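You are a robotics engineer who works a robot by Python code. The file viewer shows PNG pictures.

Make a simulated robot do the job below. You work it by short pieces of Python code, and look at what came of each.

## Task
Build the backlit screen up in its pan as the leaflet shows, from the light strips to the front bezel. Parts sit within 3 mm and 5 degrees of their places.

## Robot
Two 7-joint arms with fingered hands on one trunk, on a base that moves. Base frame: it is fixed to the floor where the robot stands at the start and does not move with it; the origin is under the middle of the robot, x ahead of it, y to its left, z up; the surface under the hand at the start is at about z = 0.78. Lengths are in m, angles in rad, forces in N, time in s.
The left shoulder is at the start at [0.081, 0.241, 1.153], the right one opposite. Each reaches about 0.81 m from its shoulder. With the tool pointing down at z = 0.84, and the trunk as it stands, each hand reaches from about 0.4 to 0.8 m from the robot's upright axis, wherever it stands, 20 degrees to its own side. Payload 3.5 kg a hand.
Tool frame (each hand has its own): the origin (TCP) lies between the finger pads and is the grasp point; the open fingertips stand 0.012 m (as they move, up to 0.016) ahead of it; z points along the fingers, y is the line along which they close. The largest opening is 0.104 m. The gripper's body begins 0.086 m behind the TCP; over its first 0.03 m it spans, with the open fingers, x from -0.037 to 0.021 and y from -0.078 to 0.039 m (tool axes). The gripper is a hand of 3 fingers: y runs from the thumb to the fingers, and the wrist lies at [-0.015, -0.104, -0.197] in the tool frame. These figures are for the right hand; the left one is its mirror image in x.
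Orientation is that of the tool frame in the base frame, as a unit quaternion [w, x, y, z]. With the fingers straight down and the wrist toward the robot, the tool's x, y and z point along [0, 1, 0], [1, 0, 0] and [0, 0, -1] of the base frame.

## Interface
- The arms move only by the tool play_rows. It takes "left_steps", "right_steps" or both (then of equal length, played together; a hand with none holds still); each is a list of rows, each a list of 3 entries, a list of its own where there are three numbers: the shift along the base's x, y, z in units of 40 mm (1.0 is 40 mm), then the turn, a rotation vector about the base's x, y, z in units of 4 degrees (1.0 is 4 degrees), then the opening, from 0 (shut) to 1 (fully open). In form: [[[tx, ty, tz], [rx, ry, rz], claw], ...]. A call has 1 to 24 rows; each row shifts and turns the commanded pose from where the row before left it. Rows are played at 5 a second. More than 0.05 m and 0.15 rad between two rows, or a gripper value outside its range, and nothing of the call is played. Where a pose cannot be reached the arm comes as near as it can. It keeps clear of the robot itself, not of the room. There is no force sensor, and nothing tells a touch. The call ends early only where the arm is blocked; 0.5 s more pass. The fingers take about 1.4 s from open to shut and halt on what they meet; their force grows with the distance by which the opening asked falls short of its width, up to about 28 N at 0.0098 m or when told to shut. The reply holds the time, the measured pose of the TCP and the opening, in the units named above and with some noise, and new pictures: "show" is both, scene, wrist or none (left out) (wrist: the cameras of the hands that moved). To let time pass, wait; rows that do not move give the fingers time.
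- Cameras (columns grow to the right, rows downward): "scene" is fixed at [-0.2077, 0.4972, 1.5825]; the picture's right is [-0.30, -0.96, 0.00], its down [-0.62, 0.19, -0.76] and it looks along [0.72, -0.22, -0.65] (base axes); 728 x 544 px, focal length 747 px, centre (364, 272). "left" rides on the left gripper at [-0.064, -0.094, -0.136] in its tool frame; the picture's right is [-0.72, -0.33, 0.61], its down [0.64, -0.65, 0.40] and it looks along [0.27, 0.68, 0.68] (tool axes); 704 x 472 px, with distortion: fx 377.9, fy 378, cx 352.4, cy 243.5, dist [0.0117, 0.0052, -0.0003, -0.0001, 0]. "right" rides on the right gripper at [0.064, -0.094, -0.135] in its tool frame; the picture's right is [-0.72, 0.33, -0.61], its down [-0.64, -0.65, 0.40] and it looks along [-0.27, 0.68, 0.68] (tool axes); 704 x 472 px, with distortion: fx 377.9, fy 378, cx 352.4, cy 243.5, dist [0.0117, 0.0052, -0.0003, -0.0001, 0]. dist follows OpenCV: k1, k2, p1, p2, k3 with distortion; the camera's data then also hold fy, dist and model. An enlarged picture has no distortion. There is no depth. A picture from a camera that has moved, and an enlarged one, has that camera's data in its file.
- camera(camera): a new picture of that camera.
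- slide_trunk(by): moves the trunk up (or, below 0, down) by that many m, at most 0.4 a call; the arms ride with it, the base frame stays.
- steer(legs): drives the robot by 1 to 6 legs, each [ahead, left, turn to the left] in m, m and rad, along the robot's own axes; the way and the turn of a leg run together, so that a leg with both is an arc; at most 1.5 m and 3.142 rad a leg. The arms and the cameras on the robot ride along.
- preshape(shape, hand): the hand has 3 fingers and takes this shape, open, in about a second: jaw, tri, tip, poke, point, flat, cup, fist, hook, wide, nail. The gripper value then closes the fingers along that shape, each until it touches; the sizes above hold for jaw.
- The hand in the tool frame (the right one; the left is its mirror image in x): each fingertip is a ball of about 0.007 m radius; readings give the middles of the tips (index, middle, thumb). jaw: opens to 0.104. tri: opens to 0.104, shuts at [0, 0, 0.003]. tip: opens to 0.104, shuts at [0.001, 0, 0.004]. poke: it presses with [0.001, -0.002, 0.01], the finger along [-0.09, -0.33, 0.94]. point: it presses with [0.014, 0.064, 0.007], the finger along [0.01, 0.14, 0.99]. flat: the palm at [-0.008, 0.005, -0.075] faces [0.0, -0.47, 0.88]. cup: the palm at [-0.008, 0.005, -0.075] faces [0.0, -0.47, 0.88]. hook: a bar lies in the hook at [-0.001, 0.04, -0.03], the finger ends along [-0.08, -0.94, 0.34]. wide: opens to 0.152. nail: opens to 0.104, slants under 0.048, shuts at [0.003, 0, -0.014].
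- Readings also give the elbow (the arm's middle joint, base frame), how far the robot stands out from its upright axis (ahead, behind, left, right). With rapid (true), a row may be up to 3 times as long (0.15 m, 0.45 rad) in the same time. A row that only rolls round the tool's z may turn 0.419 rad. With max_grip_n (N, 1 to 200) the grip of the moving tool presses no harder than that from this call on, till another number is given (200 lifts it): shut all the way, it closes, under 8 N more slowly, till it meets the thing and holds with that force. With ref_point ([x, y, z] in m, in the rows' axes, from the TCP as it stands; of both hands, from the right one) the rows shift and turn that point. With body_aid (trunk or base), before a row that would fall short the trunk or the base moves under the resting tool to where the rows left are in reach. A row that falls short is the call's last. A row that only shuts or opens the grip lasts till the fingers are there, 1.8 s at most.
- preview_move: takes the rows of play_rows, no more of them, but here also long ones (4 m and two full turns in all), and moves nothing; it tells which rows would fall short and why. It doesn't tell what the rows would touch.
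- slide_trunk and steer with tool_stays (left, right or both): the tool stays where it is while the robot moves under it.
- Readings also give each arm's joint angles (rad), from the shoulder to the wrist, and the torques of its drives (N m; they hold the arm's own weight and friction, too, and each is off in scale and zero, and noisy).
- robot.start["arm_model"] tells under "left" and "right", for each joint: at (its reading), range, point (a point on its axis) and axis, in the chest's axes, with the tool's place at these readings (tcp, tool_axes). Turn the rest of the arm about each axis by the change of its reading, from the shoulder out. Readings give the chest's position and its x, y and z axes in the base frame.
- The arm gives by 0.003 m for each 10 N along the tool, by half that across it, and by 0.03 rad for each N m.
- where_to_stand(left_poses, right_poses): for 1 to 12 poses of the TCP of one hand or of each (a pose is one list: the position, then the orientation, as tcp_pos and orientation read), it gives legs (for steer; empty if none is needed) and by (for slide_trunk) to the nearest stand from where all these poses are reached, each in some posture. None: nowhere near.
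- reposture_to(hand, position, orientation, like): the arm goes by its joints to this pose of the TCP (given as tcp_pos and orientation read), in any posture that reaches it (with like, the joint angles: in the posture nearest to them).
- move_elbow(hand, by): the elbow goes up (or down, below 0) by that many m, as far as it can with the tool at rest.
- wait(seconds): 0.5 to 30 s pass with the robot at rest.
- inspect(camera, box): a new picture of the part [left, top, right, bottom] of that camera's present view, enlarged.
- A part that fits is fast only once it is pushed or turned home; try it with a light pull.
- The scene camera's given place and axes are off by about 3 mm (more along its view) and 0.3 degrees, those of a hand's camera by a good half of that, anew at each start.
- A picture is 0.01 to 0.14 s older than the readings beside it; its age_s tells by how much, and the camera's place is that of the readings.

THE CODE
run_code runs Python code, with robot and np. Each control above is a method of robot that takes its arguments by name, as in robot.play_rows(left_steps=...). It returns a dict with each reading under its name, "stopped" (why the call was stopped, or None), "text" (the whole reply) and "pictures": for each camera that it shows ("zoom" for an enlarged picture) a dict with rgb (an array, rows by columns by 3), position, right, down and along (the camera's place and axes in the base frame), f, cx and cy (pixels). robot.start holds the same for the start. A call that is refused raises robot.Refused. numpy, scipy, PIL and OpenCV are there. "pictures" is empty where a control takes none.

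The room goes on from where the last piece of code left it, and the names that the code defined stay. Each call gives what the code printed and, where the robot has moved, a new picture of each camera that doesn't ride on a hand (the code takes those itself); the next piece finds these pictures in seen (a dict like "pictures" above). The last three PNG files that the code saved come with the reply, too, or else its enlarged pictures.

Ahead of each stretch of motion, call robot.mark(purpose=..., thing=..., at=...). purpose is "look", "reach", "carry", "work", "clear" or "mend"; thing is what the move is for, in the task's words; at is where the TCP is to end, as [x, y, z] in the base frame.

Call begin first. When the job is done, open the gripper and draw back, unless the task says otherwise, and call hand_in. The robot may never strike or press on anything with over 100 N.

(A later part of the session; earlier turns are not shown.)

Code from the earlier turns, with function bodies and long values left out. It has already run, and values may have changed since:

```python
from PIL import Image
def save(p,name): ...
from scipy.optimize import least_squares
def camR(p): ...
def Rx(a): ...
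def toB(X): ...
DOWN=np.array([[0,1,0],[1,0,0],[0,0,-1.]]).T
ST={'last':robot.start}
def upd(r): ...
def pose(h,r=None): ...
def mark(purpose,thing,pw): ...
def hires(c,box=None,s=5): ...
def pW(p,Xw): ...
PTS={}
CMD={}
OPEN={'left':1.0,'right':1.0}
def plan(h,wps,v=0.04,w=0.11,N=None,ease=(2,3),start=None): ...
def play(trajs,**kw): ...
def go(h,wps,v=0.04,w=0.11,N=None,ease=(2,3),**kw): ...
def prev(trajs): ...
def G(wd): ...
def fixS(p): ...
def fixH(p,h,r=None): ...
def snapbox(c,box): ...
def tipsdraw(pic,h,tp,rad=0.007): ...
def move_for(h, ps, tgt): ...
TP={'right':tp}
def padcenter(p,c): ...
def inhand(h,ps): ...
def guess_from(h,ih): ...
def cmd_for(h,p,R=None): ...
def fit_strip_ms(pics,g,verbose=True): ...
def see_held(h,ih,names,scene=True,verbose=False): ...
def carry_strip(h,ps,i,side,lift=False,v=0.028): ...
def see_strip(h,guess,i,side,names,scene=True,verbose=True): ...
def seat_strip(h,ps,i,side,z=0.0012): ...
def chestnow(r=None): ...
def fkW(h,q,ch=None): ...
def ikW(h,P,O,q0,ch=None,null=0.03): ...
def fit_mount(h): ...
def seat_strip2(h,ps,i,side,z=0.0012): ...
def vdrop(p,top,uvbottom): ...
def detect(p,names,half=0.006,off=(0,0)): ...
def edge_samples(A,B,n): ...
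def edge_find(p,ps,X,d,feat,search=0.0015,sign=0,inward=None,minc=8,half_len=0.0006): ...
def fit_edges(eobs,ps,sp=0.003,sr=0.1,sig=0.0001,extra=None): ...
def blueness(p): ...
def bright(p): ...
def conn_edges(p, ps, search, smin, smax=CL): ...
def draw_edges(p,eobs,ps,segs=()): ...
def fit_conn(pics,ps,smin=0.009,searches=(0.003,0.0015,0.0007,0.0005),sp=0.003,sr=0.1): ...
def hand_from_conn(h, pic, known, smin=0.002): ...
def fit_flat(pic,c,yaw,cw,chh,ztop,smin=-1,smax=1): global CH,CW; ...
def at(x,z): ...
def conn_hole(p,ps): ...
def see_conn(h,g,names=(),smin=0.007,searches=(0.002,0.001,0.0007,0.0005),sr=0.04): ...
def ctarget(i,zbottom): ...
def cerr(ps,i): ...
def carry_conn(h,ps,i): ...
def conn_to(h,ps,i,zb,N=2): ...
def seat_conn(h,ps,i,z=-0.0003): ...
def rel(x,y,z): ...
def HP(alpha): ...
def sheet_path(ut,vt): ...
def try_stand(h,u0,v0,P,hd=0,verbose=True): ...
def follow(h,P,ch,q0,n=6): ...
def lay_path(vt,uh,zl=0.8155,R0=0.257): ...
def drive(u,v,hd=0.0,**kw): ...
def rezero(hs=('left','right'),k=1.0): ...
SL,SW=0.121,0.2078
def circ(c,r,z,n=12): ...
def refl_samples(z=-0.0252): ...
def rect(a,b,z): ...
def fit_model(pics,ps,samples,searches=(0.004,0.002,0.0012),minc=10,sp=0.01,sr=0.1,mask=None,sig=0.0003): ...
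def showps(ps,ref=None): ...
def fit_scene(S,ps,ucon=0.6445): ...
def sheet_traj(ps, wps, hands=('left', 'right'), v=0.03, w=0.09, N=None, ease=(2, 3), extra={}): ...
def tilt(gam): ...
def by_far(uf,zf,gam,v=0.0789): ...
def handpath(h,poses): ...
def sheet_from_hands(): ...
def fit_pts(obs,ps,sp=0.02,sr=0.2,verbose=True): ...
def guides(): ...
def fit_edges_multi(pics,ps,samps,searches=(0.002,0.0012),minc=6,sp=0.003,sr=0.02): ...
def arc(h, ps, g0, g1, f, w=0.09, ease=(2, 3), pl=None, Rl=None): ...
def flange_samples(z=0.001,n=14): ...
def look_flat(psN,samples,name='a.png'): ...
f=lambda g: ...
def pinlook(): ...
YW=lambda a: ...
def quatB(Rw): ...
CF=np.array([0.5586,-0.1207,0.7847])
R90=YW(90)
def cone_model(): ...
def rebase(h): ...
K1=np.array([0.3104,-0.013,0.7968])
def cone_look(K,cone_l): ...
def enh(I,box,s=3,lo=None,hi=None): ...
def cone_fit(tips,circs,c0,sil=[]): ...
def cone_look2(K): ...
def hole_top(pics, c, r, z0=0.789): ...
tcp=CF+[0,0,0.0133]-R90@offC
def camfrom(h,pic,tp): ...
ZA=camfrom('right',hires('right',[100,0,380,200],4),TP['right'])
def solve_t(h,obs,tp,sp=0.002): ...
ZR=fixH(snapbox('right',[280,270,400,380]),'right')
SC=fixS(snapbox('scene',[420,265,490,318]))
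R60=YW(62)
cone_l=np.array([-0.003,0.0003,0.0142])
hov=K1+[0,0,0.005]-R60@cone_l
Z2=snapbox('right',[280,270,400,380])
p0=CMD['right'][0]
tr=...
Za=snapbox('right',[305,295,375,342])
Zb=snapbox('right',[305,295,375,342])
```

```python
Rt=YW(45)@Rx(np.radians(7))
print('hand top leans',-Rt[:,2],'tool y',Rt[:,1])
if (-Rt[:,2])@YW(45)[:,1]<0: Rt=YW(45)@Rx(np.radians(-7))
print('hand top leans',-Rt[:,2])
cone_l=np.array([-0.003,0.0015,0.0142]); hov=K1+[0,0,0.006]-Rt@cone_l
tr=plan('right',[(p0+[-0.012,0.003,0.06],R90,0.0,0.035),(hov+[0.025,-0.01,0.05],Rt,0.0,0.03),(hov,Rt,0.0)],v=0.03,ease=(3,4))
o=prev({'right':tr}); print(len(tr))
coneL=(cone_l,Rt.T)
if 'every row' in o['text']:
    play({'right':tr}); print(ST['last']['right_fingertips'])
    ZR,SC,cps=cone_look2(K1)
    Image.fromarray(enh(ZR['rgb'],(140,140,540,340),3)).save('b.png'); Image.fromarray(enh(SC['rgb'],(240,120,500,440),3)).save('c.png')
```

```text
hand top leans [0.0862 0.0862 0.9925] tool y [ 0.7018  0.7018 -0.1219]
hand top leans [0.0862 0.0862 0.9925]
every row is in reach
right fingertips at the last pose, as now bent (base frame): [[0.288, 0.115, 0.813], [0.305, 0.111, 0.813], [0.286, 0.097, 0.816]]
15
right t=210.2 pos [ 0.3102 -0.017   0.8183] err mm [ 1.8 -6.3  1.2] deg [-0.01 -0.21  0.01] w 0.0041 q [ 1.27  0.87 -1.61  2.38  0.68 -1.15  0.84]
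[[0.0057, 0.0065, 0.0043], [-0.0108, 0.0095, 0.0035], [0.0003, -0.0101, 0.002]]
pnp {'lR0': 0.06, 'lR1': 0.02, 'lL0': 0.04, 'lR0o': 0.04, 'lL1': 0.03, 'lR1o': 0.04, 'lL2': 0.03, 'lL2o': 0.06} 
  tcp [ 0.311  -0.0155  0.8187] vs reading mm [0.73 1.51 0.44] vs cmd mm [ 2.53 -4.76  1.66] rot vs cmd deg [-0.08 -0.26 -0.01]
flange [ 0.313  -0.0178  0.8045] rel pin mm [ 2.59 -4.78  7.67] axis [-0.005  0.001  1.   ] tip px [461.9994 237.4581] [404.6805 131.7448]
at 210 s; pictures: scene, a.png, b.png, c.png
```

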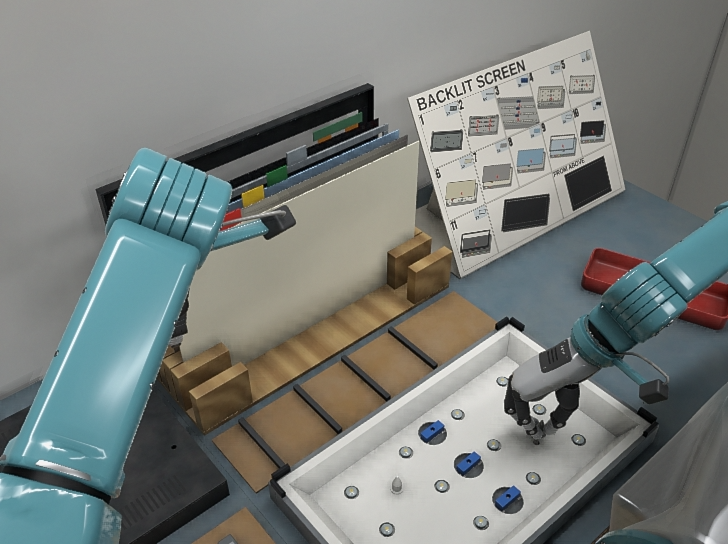

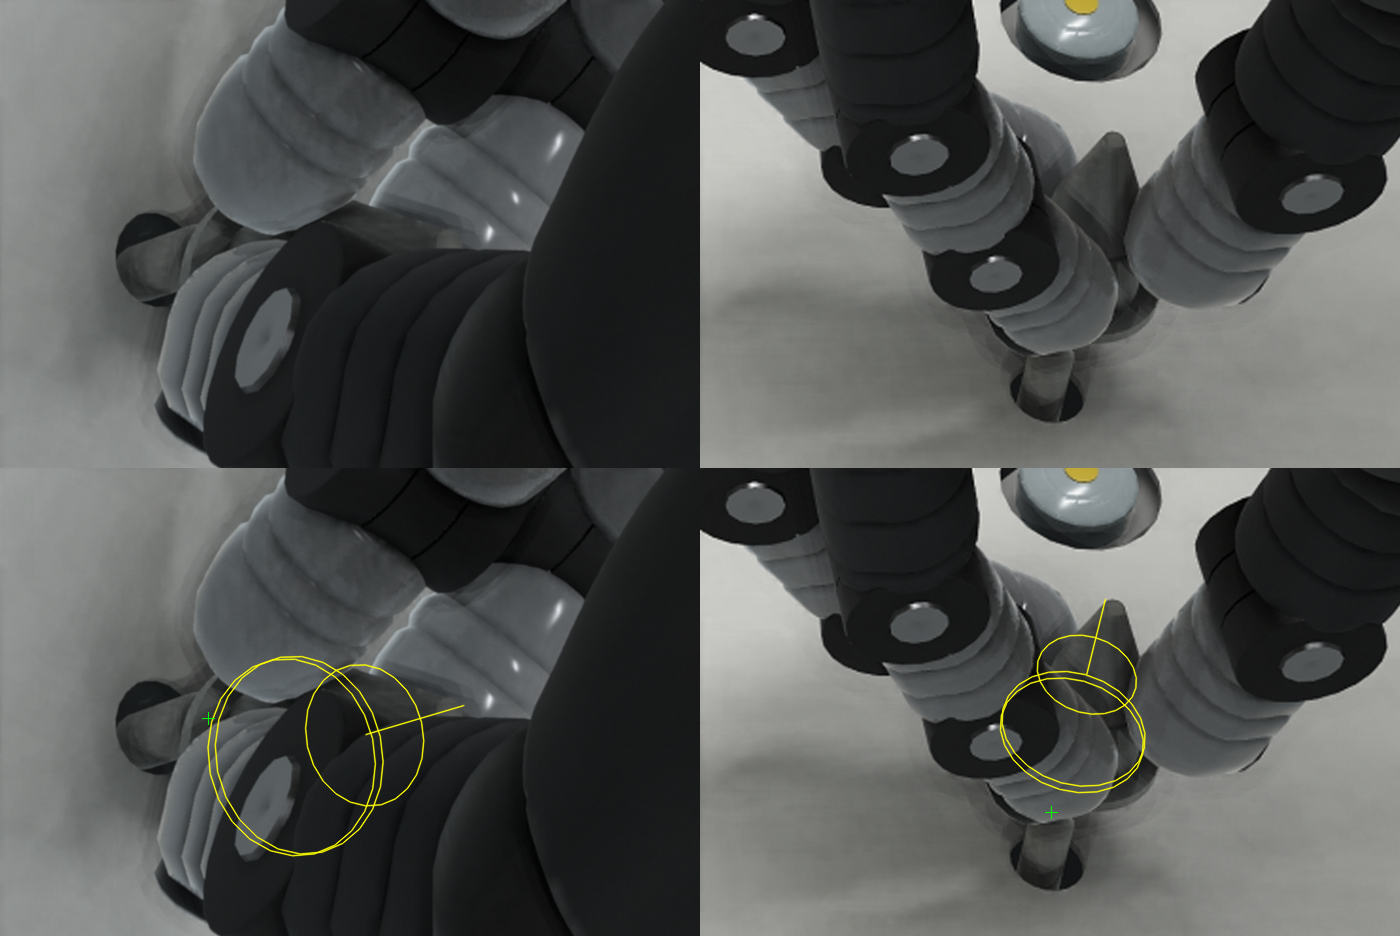

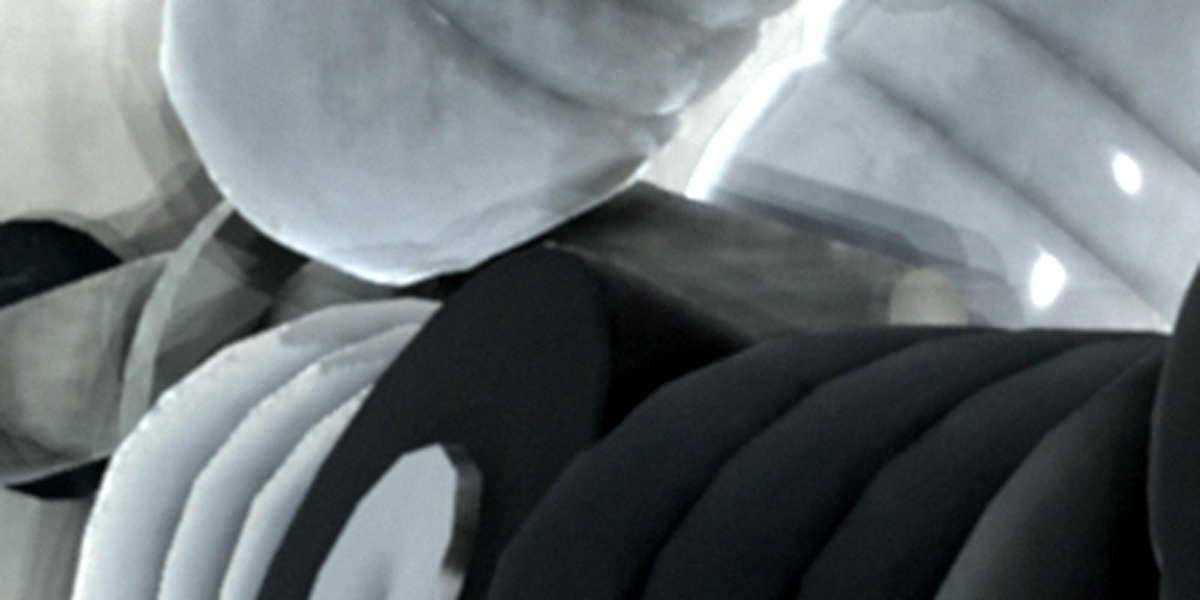

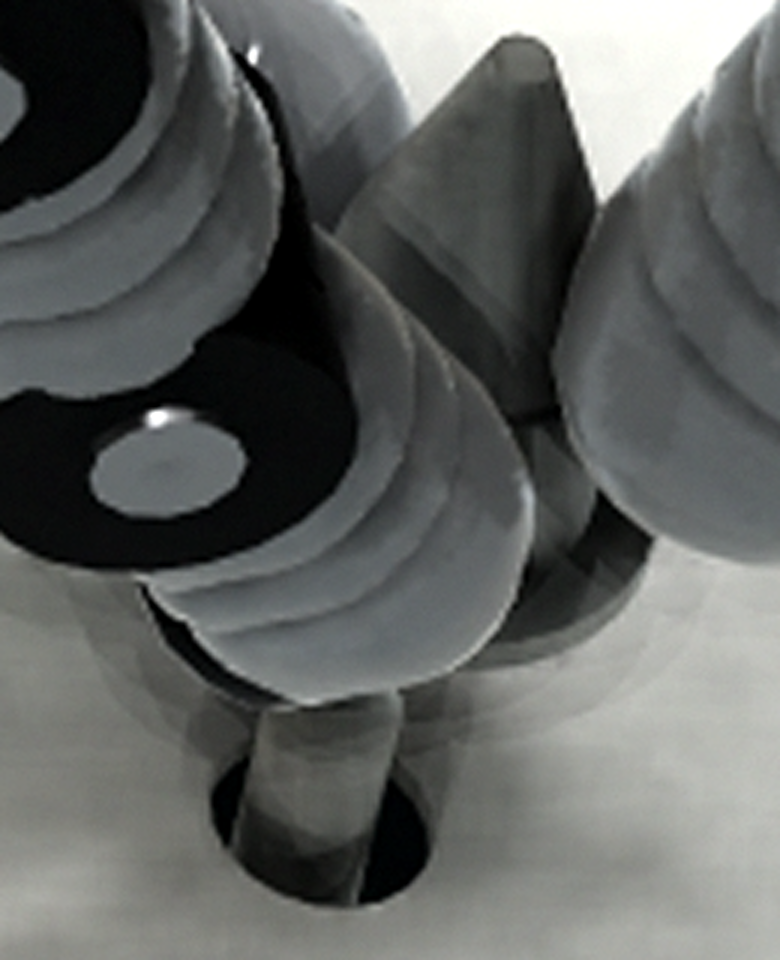

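```python
hr=lambda x,y:(140+x/3,140+y/3); sr=lambda x,y:(240+x/3,120+y/3)
cp=cone_fit([(ZR,hr(925,310)),(SC,sr(522,60))],
 [(SC,sr(530,418),0.0058,0.0105),(SC,sr(480,670),0.0082,0.0),(SC,sr(560,654),0.0082,0.0),(SC,sr(630,598),0.0082,0.0),(SC,sr(654,545),0.0082,0.0006),(ZR,hr(220,203),0.0082,0.0),(ZR,hr(150,290),0.0082,0.0),(ZR,hr(120,420),0.0082,0.0)],cps[0],
 [(SC,sr(340,222)),(SC,sr(596,205)),(ZR,hr(650,184)),(ZR,hr(850,243))])
print('flange rel pin mm',(cp[0]-K1)*1e3,'in tool',TP['right'][1].T@(cp[0]-TP['right'][0]),'axis',cp[1][:,2])
Image.fromarray(np.hstack([draw_edges(X,[],cp,cone_model())[:468,:700] for X in (ZR,SC)])).save('a.png')
```

```text
res mm [-0.1   0.1  -0.14 -0.04 -0.22  0.3   0.24 -0.   -0.02 -0.15 -0.07 -0.1   0.03 -0.02  0.07 -0.04] tilt deg [1.2 2.8]
flange rel pin mm [ 0.2375 -4.483   7.1013] in tool [-0.0011  0.0001  0.0149] axis [ 0.0494 -0.0215  0.9985]
at 210 s; pictures: a.png
```

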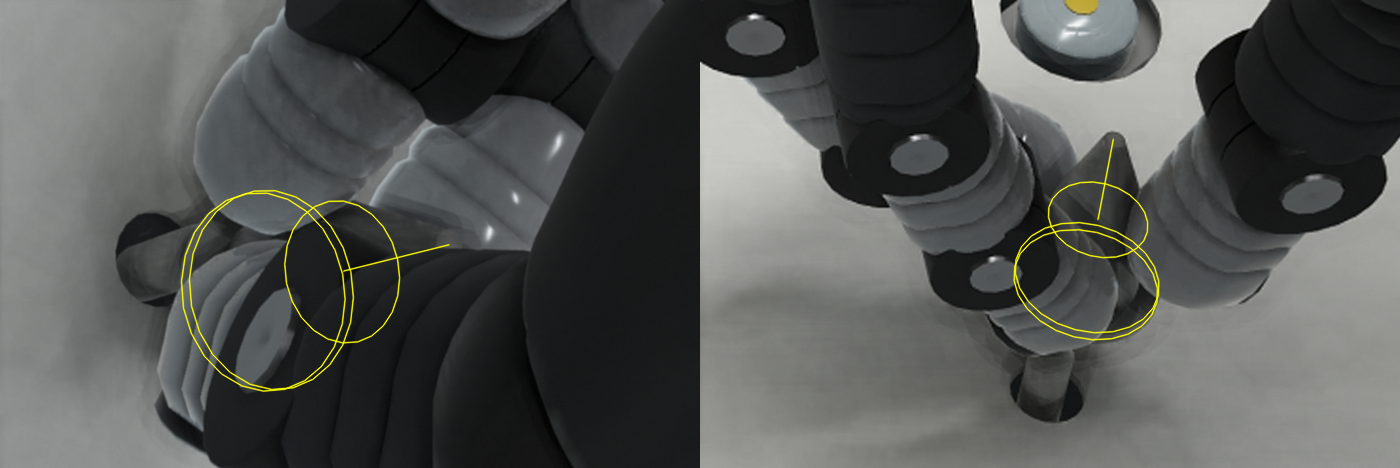

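```python
tgt=(K1+[0.0004,-0.0003,0.002],np.eye(3))
p,R=move_for('right',cp,tgt); coneL=inhand('right',cp)
go('right',[(p,R,0.0)],v=0.003,w=0.025,ease=(1,1))
ZR,SC,cps=cone_look2(K1)
```

```text
right t=211.5 pos [ 0.3092 -0.0111  0.813 ] err mm [ 1.3 -4.9  1.1] deg [-0.14 -0.22 -0.15] w 0.0041 q [ 1.24  0.83 -1.63  2.4   0.58 -1.2   0.88]
pnp {'lR0': 0.06, 'lR1': 0.02, 'lL0': 0.04, 'lR0o': 0.04, 'lL1': 0.02, 'lR1o': 0.03, 'lL2': 0.03, 'lL2o': 0.04} 
  tcp [ 0.3099 -0.0103  0.8129] vs reading mm [ 0.73  0.77 -0.14] vs cmd mm [ 2.02 -4.11  0.93] rot vs cmd deg [-0.14 -0.3  -0.1 ]
flange [ 0.3103 -0.0127  0.7981] rel pin mm [-0.11  0.33  1.27] axis [-0.001  0.001  1.   ] tip px [447.0369 244.7122] [384.6339 205.9095]
at 211 s; pictures: scene, a.png
```

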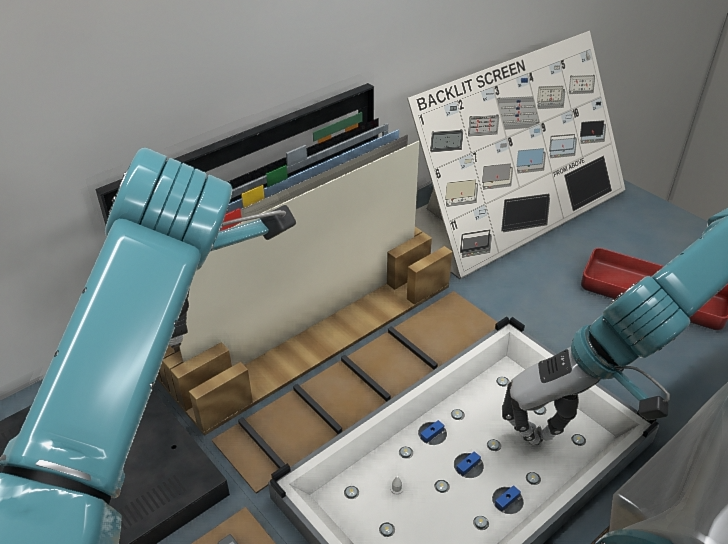

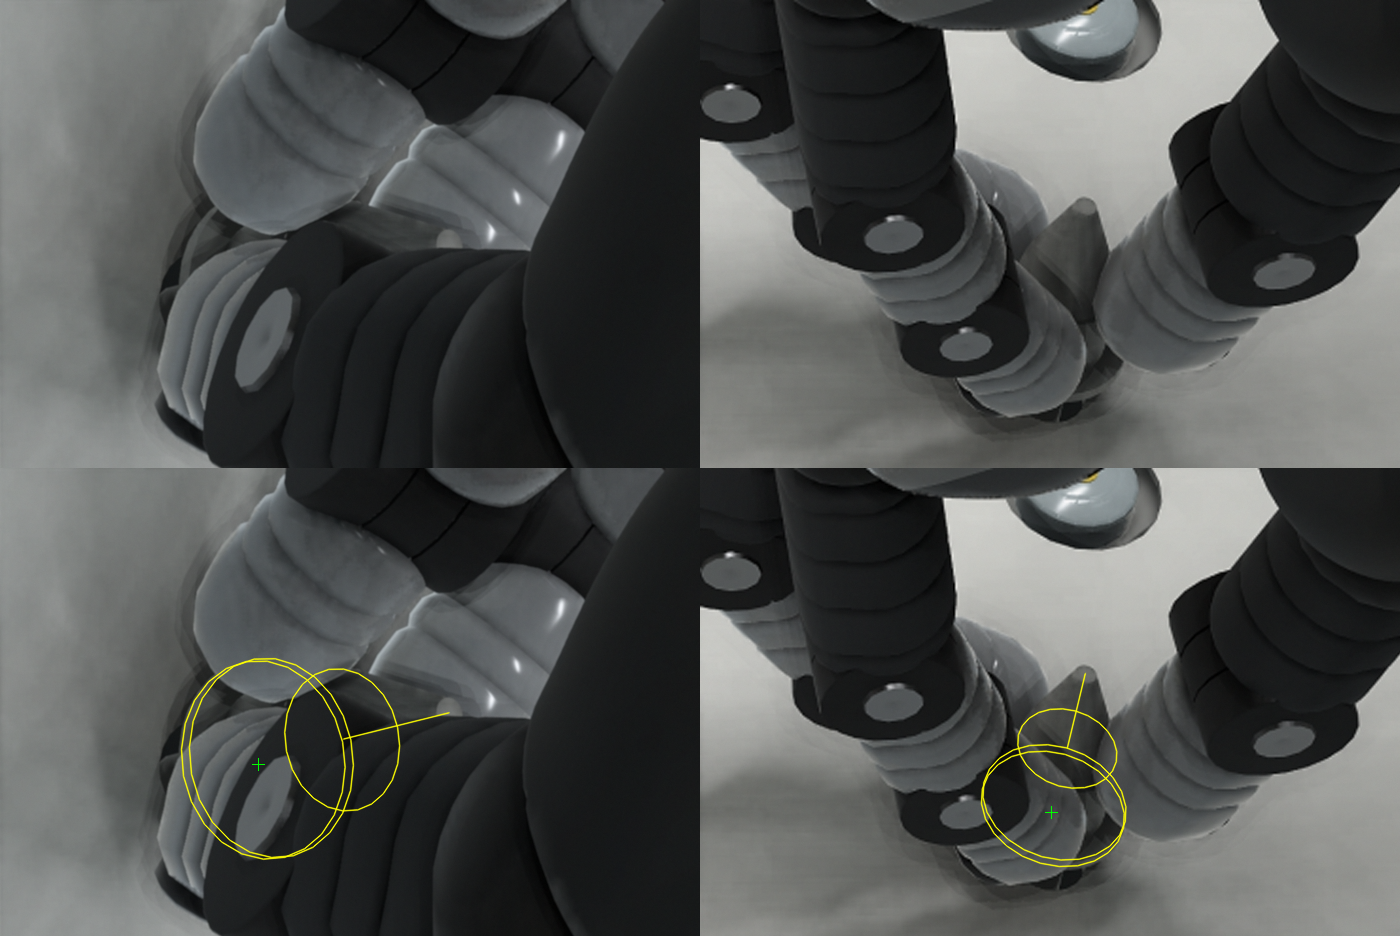

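```python
p,R=CMD['right']
play({'right':[(p+[0,-0.0001,-0.0015],R,0.0),(p+[0.0001,-0.0002,-0.004],R,0.0),(p+[0.0001,-0.0002,-0.0065],R,0.0),(p+[0.0001,-0.0002,-0.0082],R,0.0),(p+[0.0001,-0.0002,-0.009],R,0.0)]})
print(ST['last']['right_fingertips'],ST['last']['right_joint torques'])
ZR,SC,cps=cone_look2(K1)
print([ (z,np.round(pW(SC,[K1[0],K1[1],z+0.0243]),1)) for z in (0.789,0.790,0.791)])
```

```text
right t=212.6 pos [ 0.3091 -0.0106  0.8048] err mm [ 1.2 -4.2  1.9] deg [-0.04 -0.28 -0.15] w 0.0042 q [ 1.22  0.83 -1.64  2.38  0.55 -1.19  0.88]
[[0.0057, 0.0065, 0.0043], [-0.0115, 0.0077, 0.0042], [0.0012, -0.0102, 0.0023]] [7.54, 0.54, 3.84, 2.21, -0.35, 0.48, 0.08]
pnp {'lR0': 0.05, 'lR1': 0.04, 'lL0': 0.03, 'lR0o': 0.05, 'lL1': 0.04, 'lR1o': 0.05, 'lL2': 0.02, 'lL2o': 0.03} 
  tcp [ 0.3097 -0.0101  0.8051] vs reading mm [0.55 0.51 0.3 ] vs cmd mm [ 1.71 -3.72  2.18] rot vs cmd deg [-0.1  -0.33 -0.07]
flange [ 0.3101 -0.0125  0.7903] rel pin mm [-0.3   0.53 -6.48] axis [-0.001  0.     1.   ] tip px [447.0369 244.7122] [374.6307 251.25  ]
[(0.789, array([373.7, 254.2])), (0.79, array([375. , 248.7])), (0.791, array([376.3, 243.1]))]
at 213 s; pictures: scene, a.png
```

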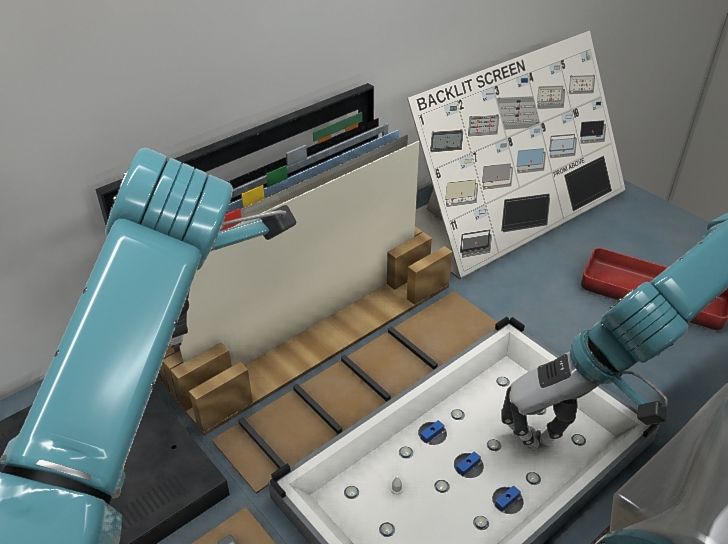

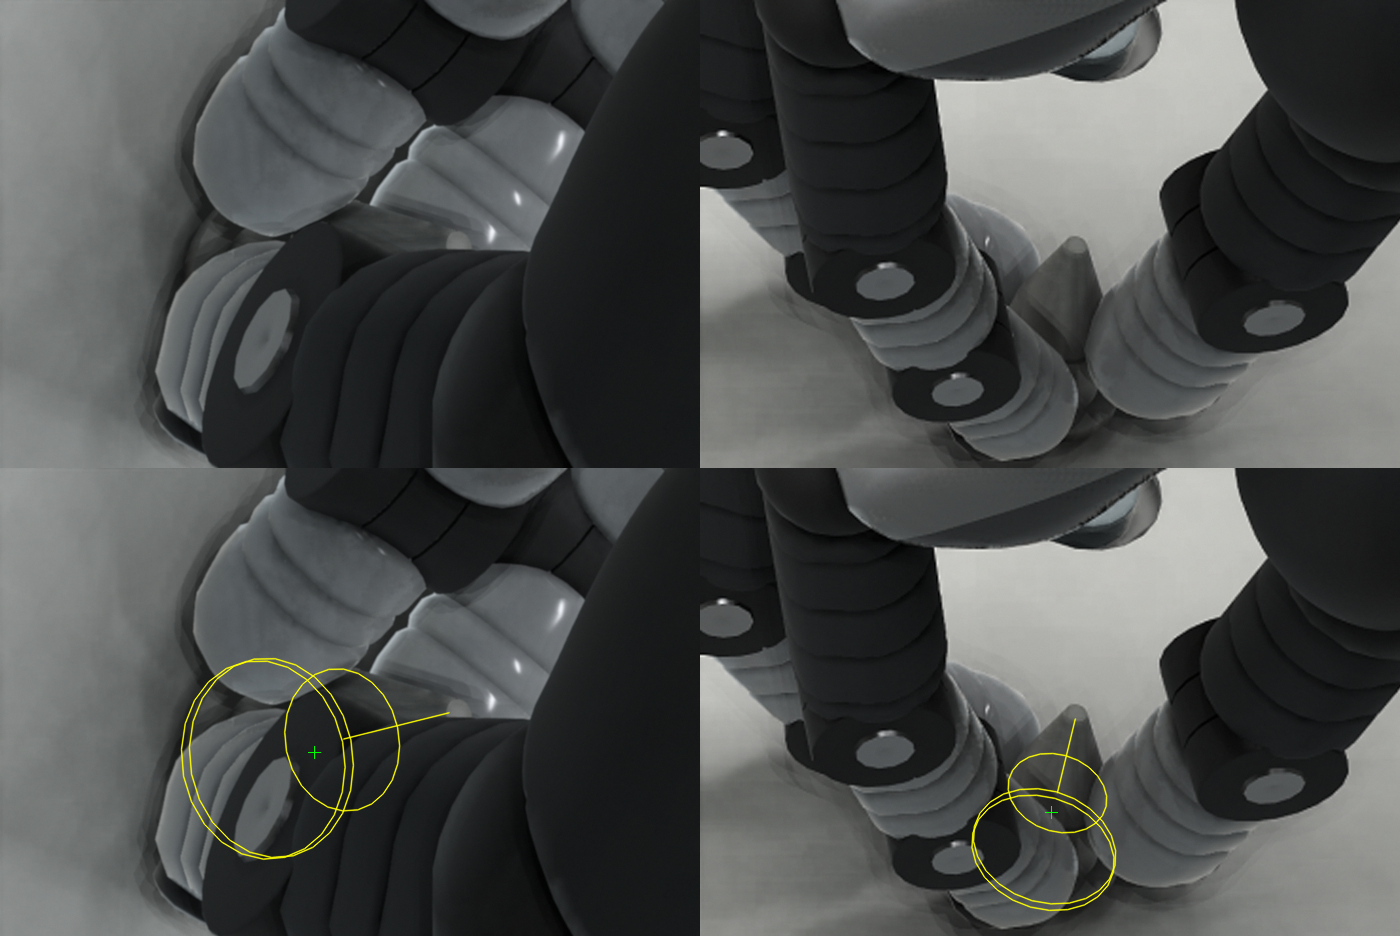

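```python
p,R=CMD['right']
mark('clear','cone',p+[0,0,0.05])
play({'right':[(p+[0,0,0.001],R,G(0.02))]},max_grip_n=200)
rezero(('right',),k=1.0); CMD['right']=(CMD['right'][0],R)
p,R=CMD['right']
hL=np.array([0.669,0.186,1.072]); hR=np.array([0.667,-0.035,1.056])
mark('reach','diffuser',[0.669,0.186,1.0465])
trR=plan('right',[(p+[0.003,0.003,0.035],R,G(0.02),0.008),([0.42,-0.03,0.96],YW(25),G(0.016),0.06),([0.60,-0.035,1.085],DOWN,G(0.012),0.04),(hR+[0,0,0.025],DOWN,G(0.011),0.015),(hR,DOWN,G(0.011))],v=0.04,ease=(3,3))
trL=plan('left',[(hL+[-0.01,0.01,0.025],DOWN,G(0.02),0.02),(hL,DOWN,G(0.02))],N=len(trR)-4,ease=(3,3))
trL=[(CMD['left'][0],CMD['left'][1],OPEN['left'])]*4+trL
o=prev({'left':trL,'right':trR}); print(len(trR))
if 'every row' in o['text']:
    play({'left':trL,'right':trR})
    ZL=fixH(hires('left',[300,150,620,420],3),'left'); ZR=fixH(hires('right',[100,150,420,420],3),'right')
    def sheet_segs(tab,z=0.0): 
        return rect(SL,SW,z)+[((-SL,tab[0],z),(-SL-0.021,tab[0],z)),((-SL-0.021,tab[0],z),(-SL-0.021,tab[1],z)),((-SL-0.021,tab[1],z),(-SL,tab[1],z))]
    def inrack(ut,lean=0.0): 
        R=tilt(lean); return np.array([ut,0.0784,1.029])-R@np.array([-SL,0,0]),R
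    tabD=(0.094,0.126); psD=inrack(0.669)
    ims=[]
    for h,Z in (('left',ZL),('right',ZR)):
        TP[h]=pose(h); ims.append(tipsdraw(dict(Z,rgb=draw_edges(Z,[],psD,sheet_segs(tabD))),h,TP[h]))
    Image.fromarray(np.hstack(ims)).save('a.png')
    Image.fromarray(np.hstack([snapbox('scene',[365,455,435,507])['rgb'][:530],snapbox('scene',[505,410,575,462])['rgb'][:530]])).save('b.png')
```

```text
right t=213.2 pos [ 0.3092 -0.0102  0.8049] err mm [ 1.2 -3.8  1. ] deg [-0.14 -0.22 -0.15] w 0.0056 q [ 1.22  0.83 -1.64  2.38  0.56 -1.19  0.88]
every row is in reach
left fingertips at the last pose, as now bent (base frame): [[0.561, 0.436, 1.068], [0.554, 0.451, 1.068], [0.526, 0.427, 1.069]]
right fingertips at the last pose, as now bent (base frame): [[0.633, 0.237, 1.052], [0.643, 0.222, 1.052], [0.616, 0.223, 1.053]]
16
left t=217.5 pos [0.671  0.1858 1.0722] err mm [ 2.  -0.2  0.2] deg [-0.13 -0.22  0.2 ] w 0.0199 q [ 1.86  0.12 -1.31  0.77  1.07 -1.32  0.65]
right t=217.5 pos [ 0.6681 -0.0366  1.0551] err mm [ 1.1 -1.6 -0.9] deg [-0.1  -0.06  0.04] w 0.0114 q [ 1.82  0.25 -1.32  0.92  1.07 -1.32  0.66]
at 218 s; pictures: scene, a.png, b.png
```

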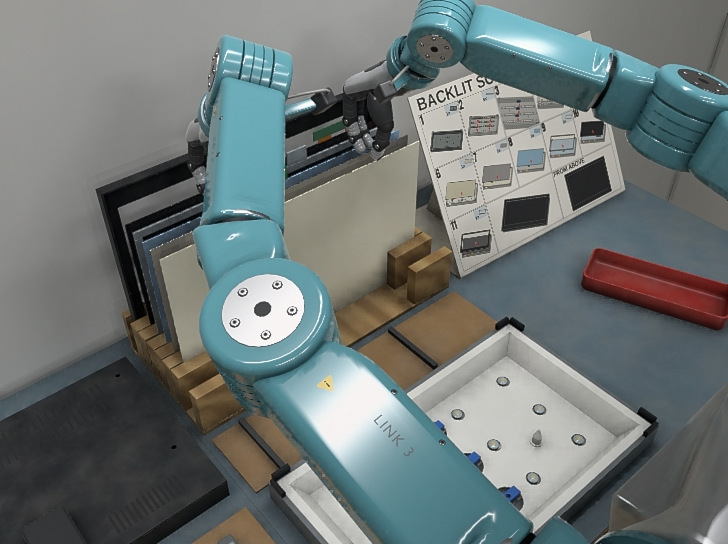

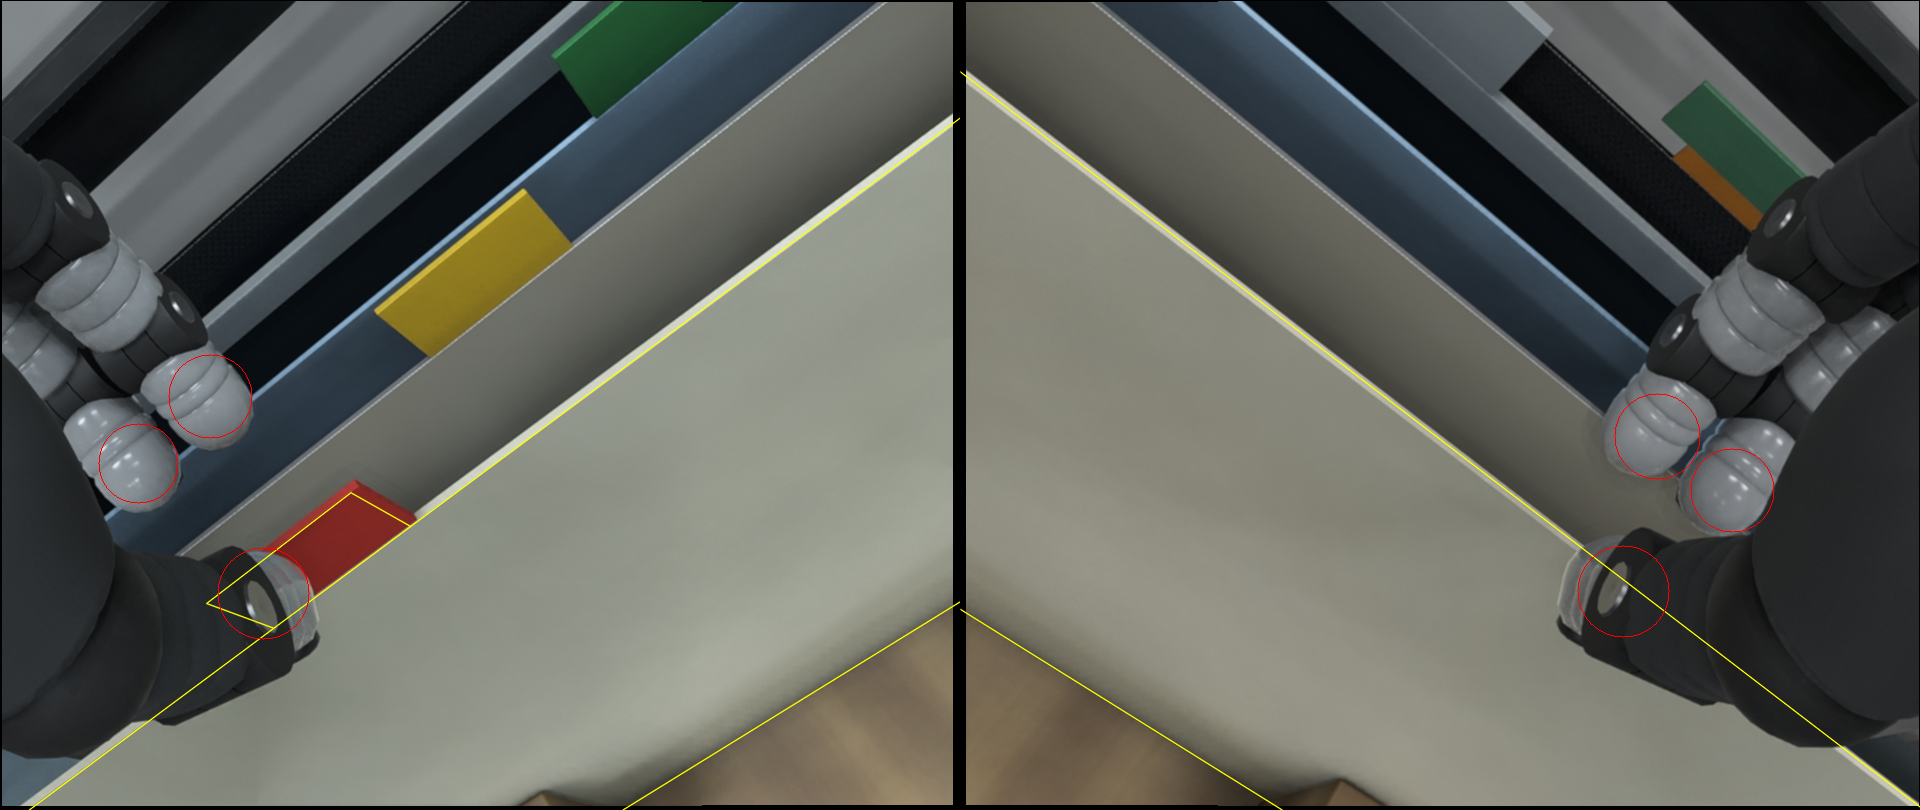

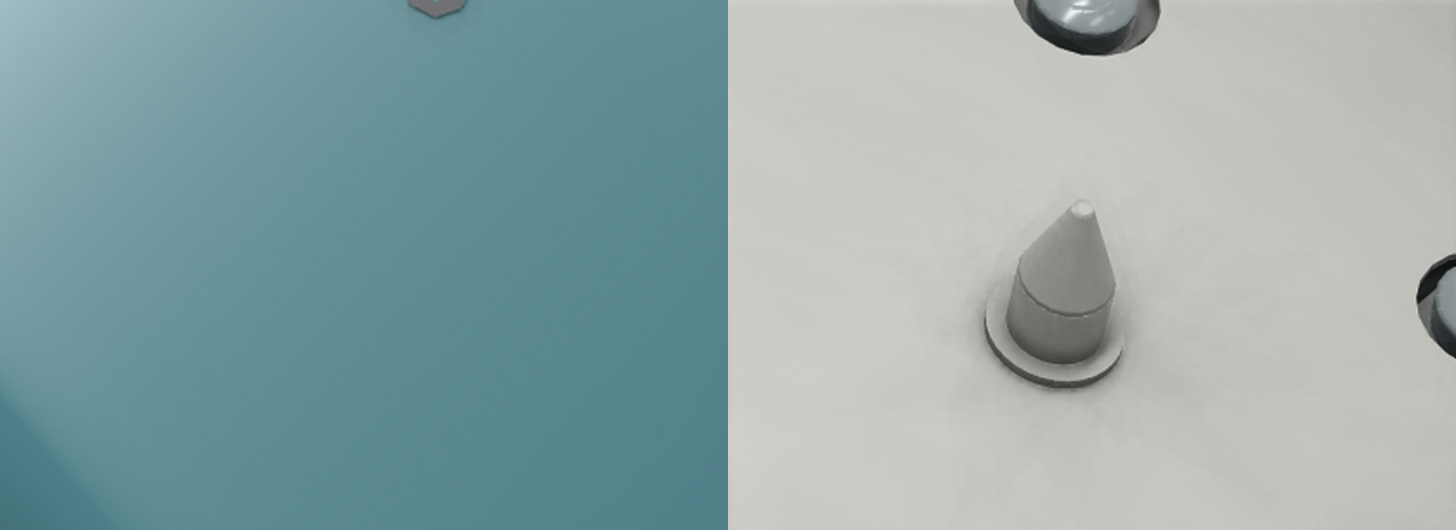

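```python
CMD['left']=(CMD['left'][0]+[0.0008,0,0],CMD['left'][1]); CMD['right']=(CMD['right'][0]+[0.0009,-0.0012,-0.0005],CMD['right'][1])
tL=plan('left',[([0.669,0.186,1.0465],DOWN,G(0.014))],N=5,ease=(1,2))
tR=plan('right',[([0.6679,-0.036,1.040],DOWN,G(0.008),0.002),([0.6679,-0.036,1.0265],DOWN,G(0.008))],N=5,ease=(1,2))
play({'left':tL,'right':tR})
save(snapbox('right',[250,230,410,400]),'a.png'); print(ST['last']['right_fingertips'])
play({'left':[(CMD['left'][0],DOWN,0.0)],'right':[(CMD['right'][0]+[0.001,0,0],DOWN,0.0)]})
print(ST['last']['left_fingertips'],ST['last']['right_fingertips'])
Image.fromarray(np.hstack([snapbox('left',[290,230,460,400])['rgb'],snapbox('right',[240,230,410,400])['rgb']])).save('b.png')
```

```text
left t=219.0 pos [0.6695 0.1866 1.0487] err mm [0.5 0.6 2.2] deg [-0.13 -0.22  0.2 ] w 0.015 q [ 1.82  0.16 -1.36  0.84  1.07 -1.29  0.7 ]
right t=219.0 pos [ 0.6678 -0.0352  1.0312] err mm [-0.1  0.8  4.7] deg [-0.16 -0.79 -0.06] w 0.0088 q [ 1.77  0.28 -1.33  0.97  1.03 -1.28  0.7 ]
[[0.0054, 0.0107, 0.0041], [-0.0105, 0.0109, 0.0038], [-0.0007, -0.012, 0.0031]]
left t=220.4 pos [0.67   0.1865 1.0482] err mm [1.  0.5 1.7] deg [-0.13 -0.22  0.35] w 0.0 q [ 1.82  0.15 -1.36  0.84  1.07 -1.28  0.7 ]
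right t=220.4 pos [ 0.6687 -0.0361  1.0281] err mm [-0.2 -0.1  1.6] deg [-0.19 -0.54 -0.06] w 0.0 q [ 1.77  0.27 -1.33  0.96  1.03 -1.28  0.7 ]
[[-0.006, 0.0042, 0.0048], [0.0102, 0.0049, 0.0037], [-0.0005, -0.0059, 0.0019]] [[0.0057, 0.0039, 0.003], [-0.0097, 0.0039, 0.0029], [0.0001, -0.0059, 0.0017]]
at 220 s; pictures: scene, a.png, b.png
```

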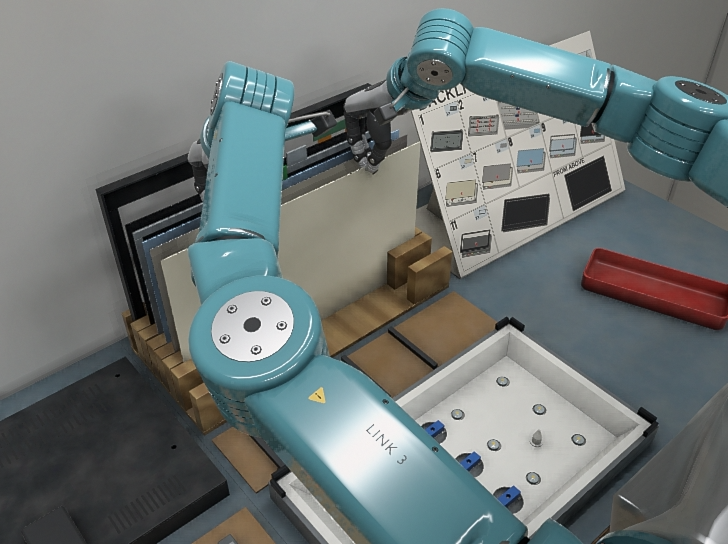

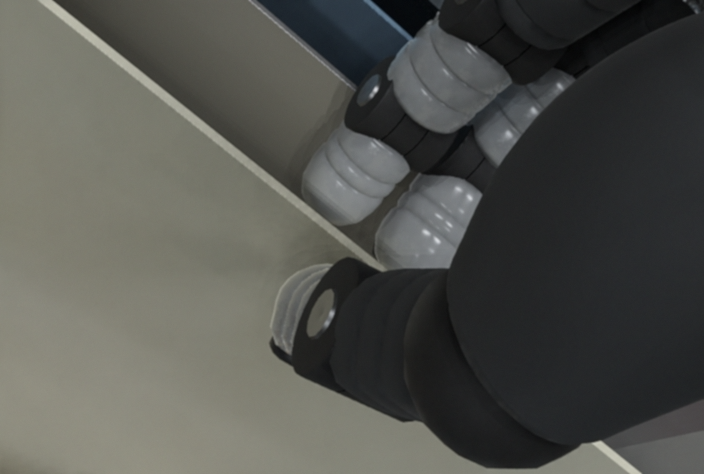

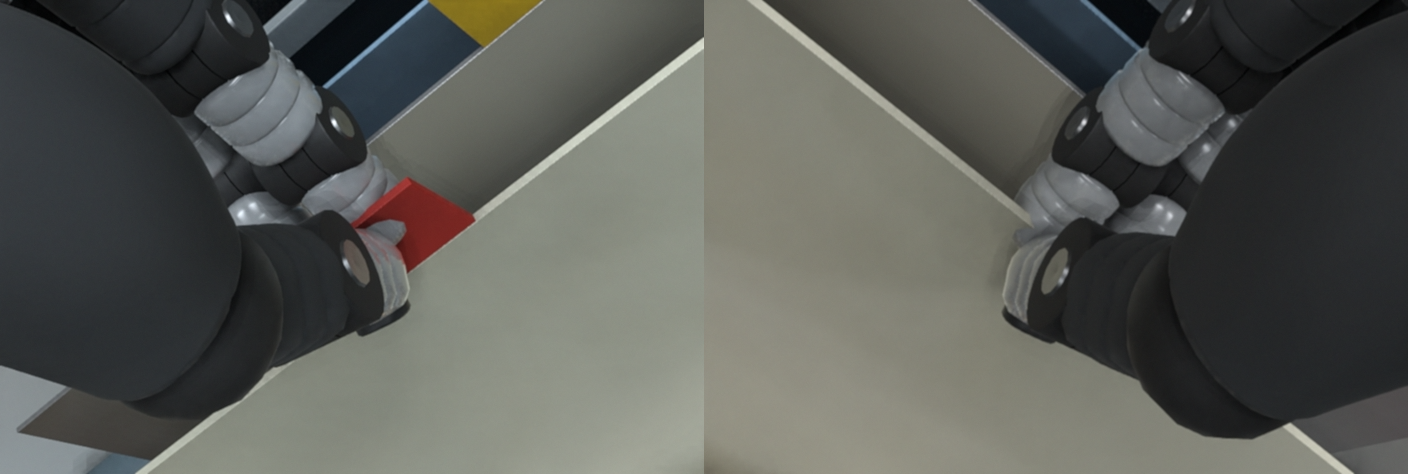

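```python
mark('carry','diffuser',[0.206,0.186,0.818])
Za=[snapbox('left',[340,270,430,350]),snapbox('right',[270,270,360,350])]
psD=inrack(0.669)
T,psC=sheet_traj(psD,[(psD[0]+[0,0,0.085],psD[1])],v=0.02,ease=(3,2))
o=prev(T)
if 'every row' in o['text']:
    play(T)
    Zb=[snapbox('left',[340,270,430,350]),snapbox('right',[270,270,360,350])]
    Image.fromarray(np.vstack([np.hstack([z['rgb'] for z in Z]) for Z in (Za,Zb)])).save('b.png')
    print(ST['last']['left_fingertips'],ST['last']['right_fingertips'])
    S6=fixS(hires('scene',[90,60,470,400],3)); Image.fromarray(draw_edges(S6,[],psC,sheet_segs(tabD))).save('a.png')
```

```text
every row is in reach
left fingertips at the last pose, as now bent (base frame): [[0.548, 0.43, 1.128], [0.543, 0.445, 1.129], [0.537, 0.432, 1.13]]
right fingertips at the last pose, as now bent (base frame): [[0.631, 0.236, 1.109], [0.636, 0.222, 1.109], [0.624, 0.226, 1.11]]
left t=222.3 pos [0.6697 0.1871 1.1317] err mm [0.7 1.1 0.2] deg [-0.13 -0.22  0.35] w 0.0 q [ 1.98  0.02 -1.28  0.56  1.12 -1.37  0.53]
right t=222.3 pos [ 0.6701 -0.0376  1.111 ] err mm [ 1.2 -1.6 -0.5] deg [-0.1  -0.06  0.04] w 0.0 q [ 1.91  0.18 -1.26  0.76  1.09 -1.38  0.56]
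[[-0.006, 0.0031, 0.0043], [0.0093, 0.0032, 0.0034], [-0.0005, -0.0059, 0.0019]] [[0.0053, 0.0044, 0.0033], [-0.0099, 0.0035, 0.0034], [0.0001, -0.0059, 0.0017]]
at 222 s; pictures: scene, b.png, a.png
```

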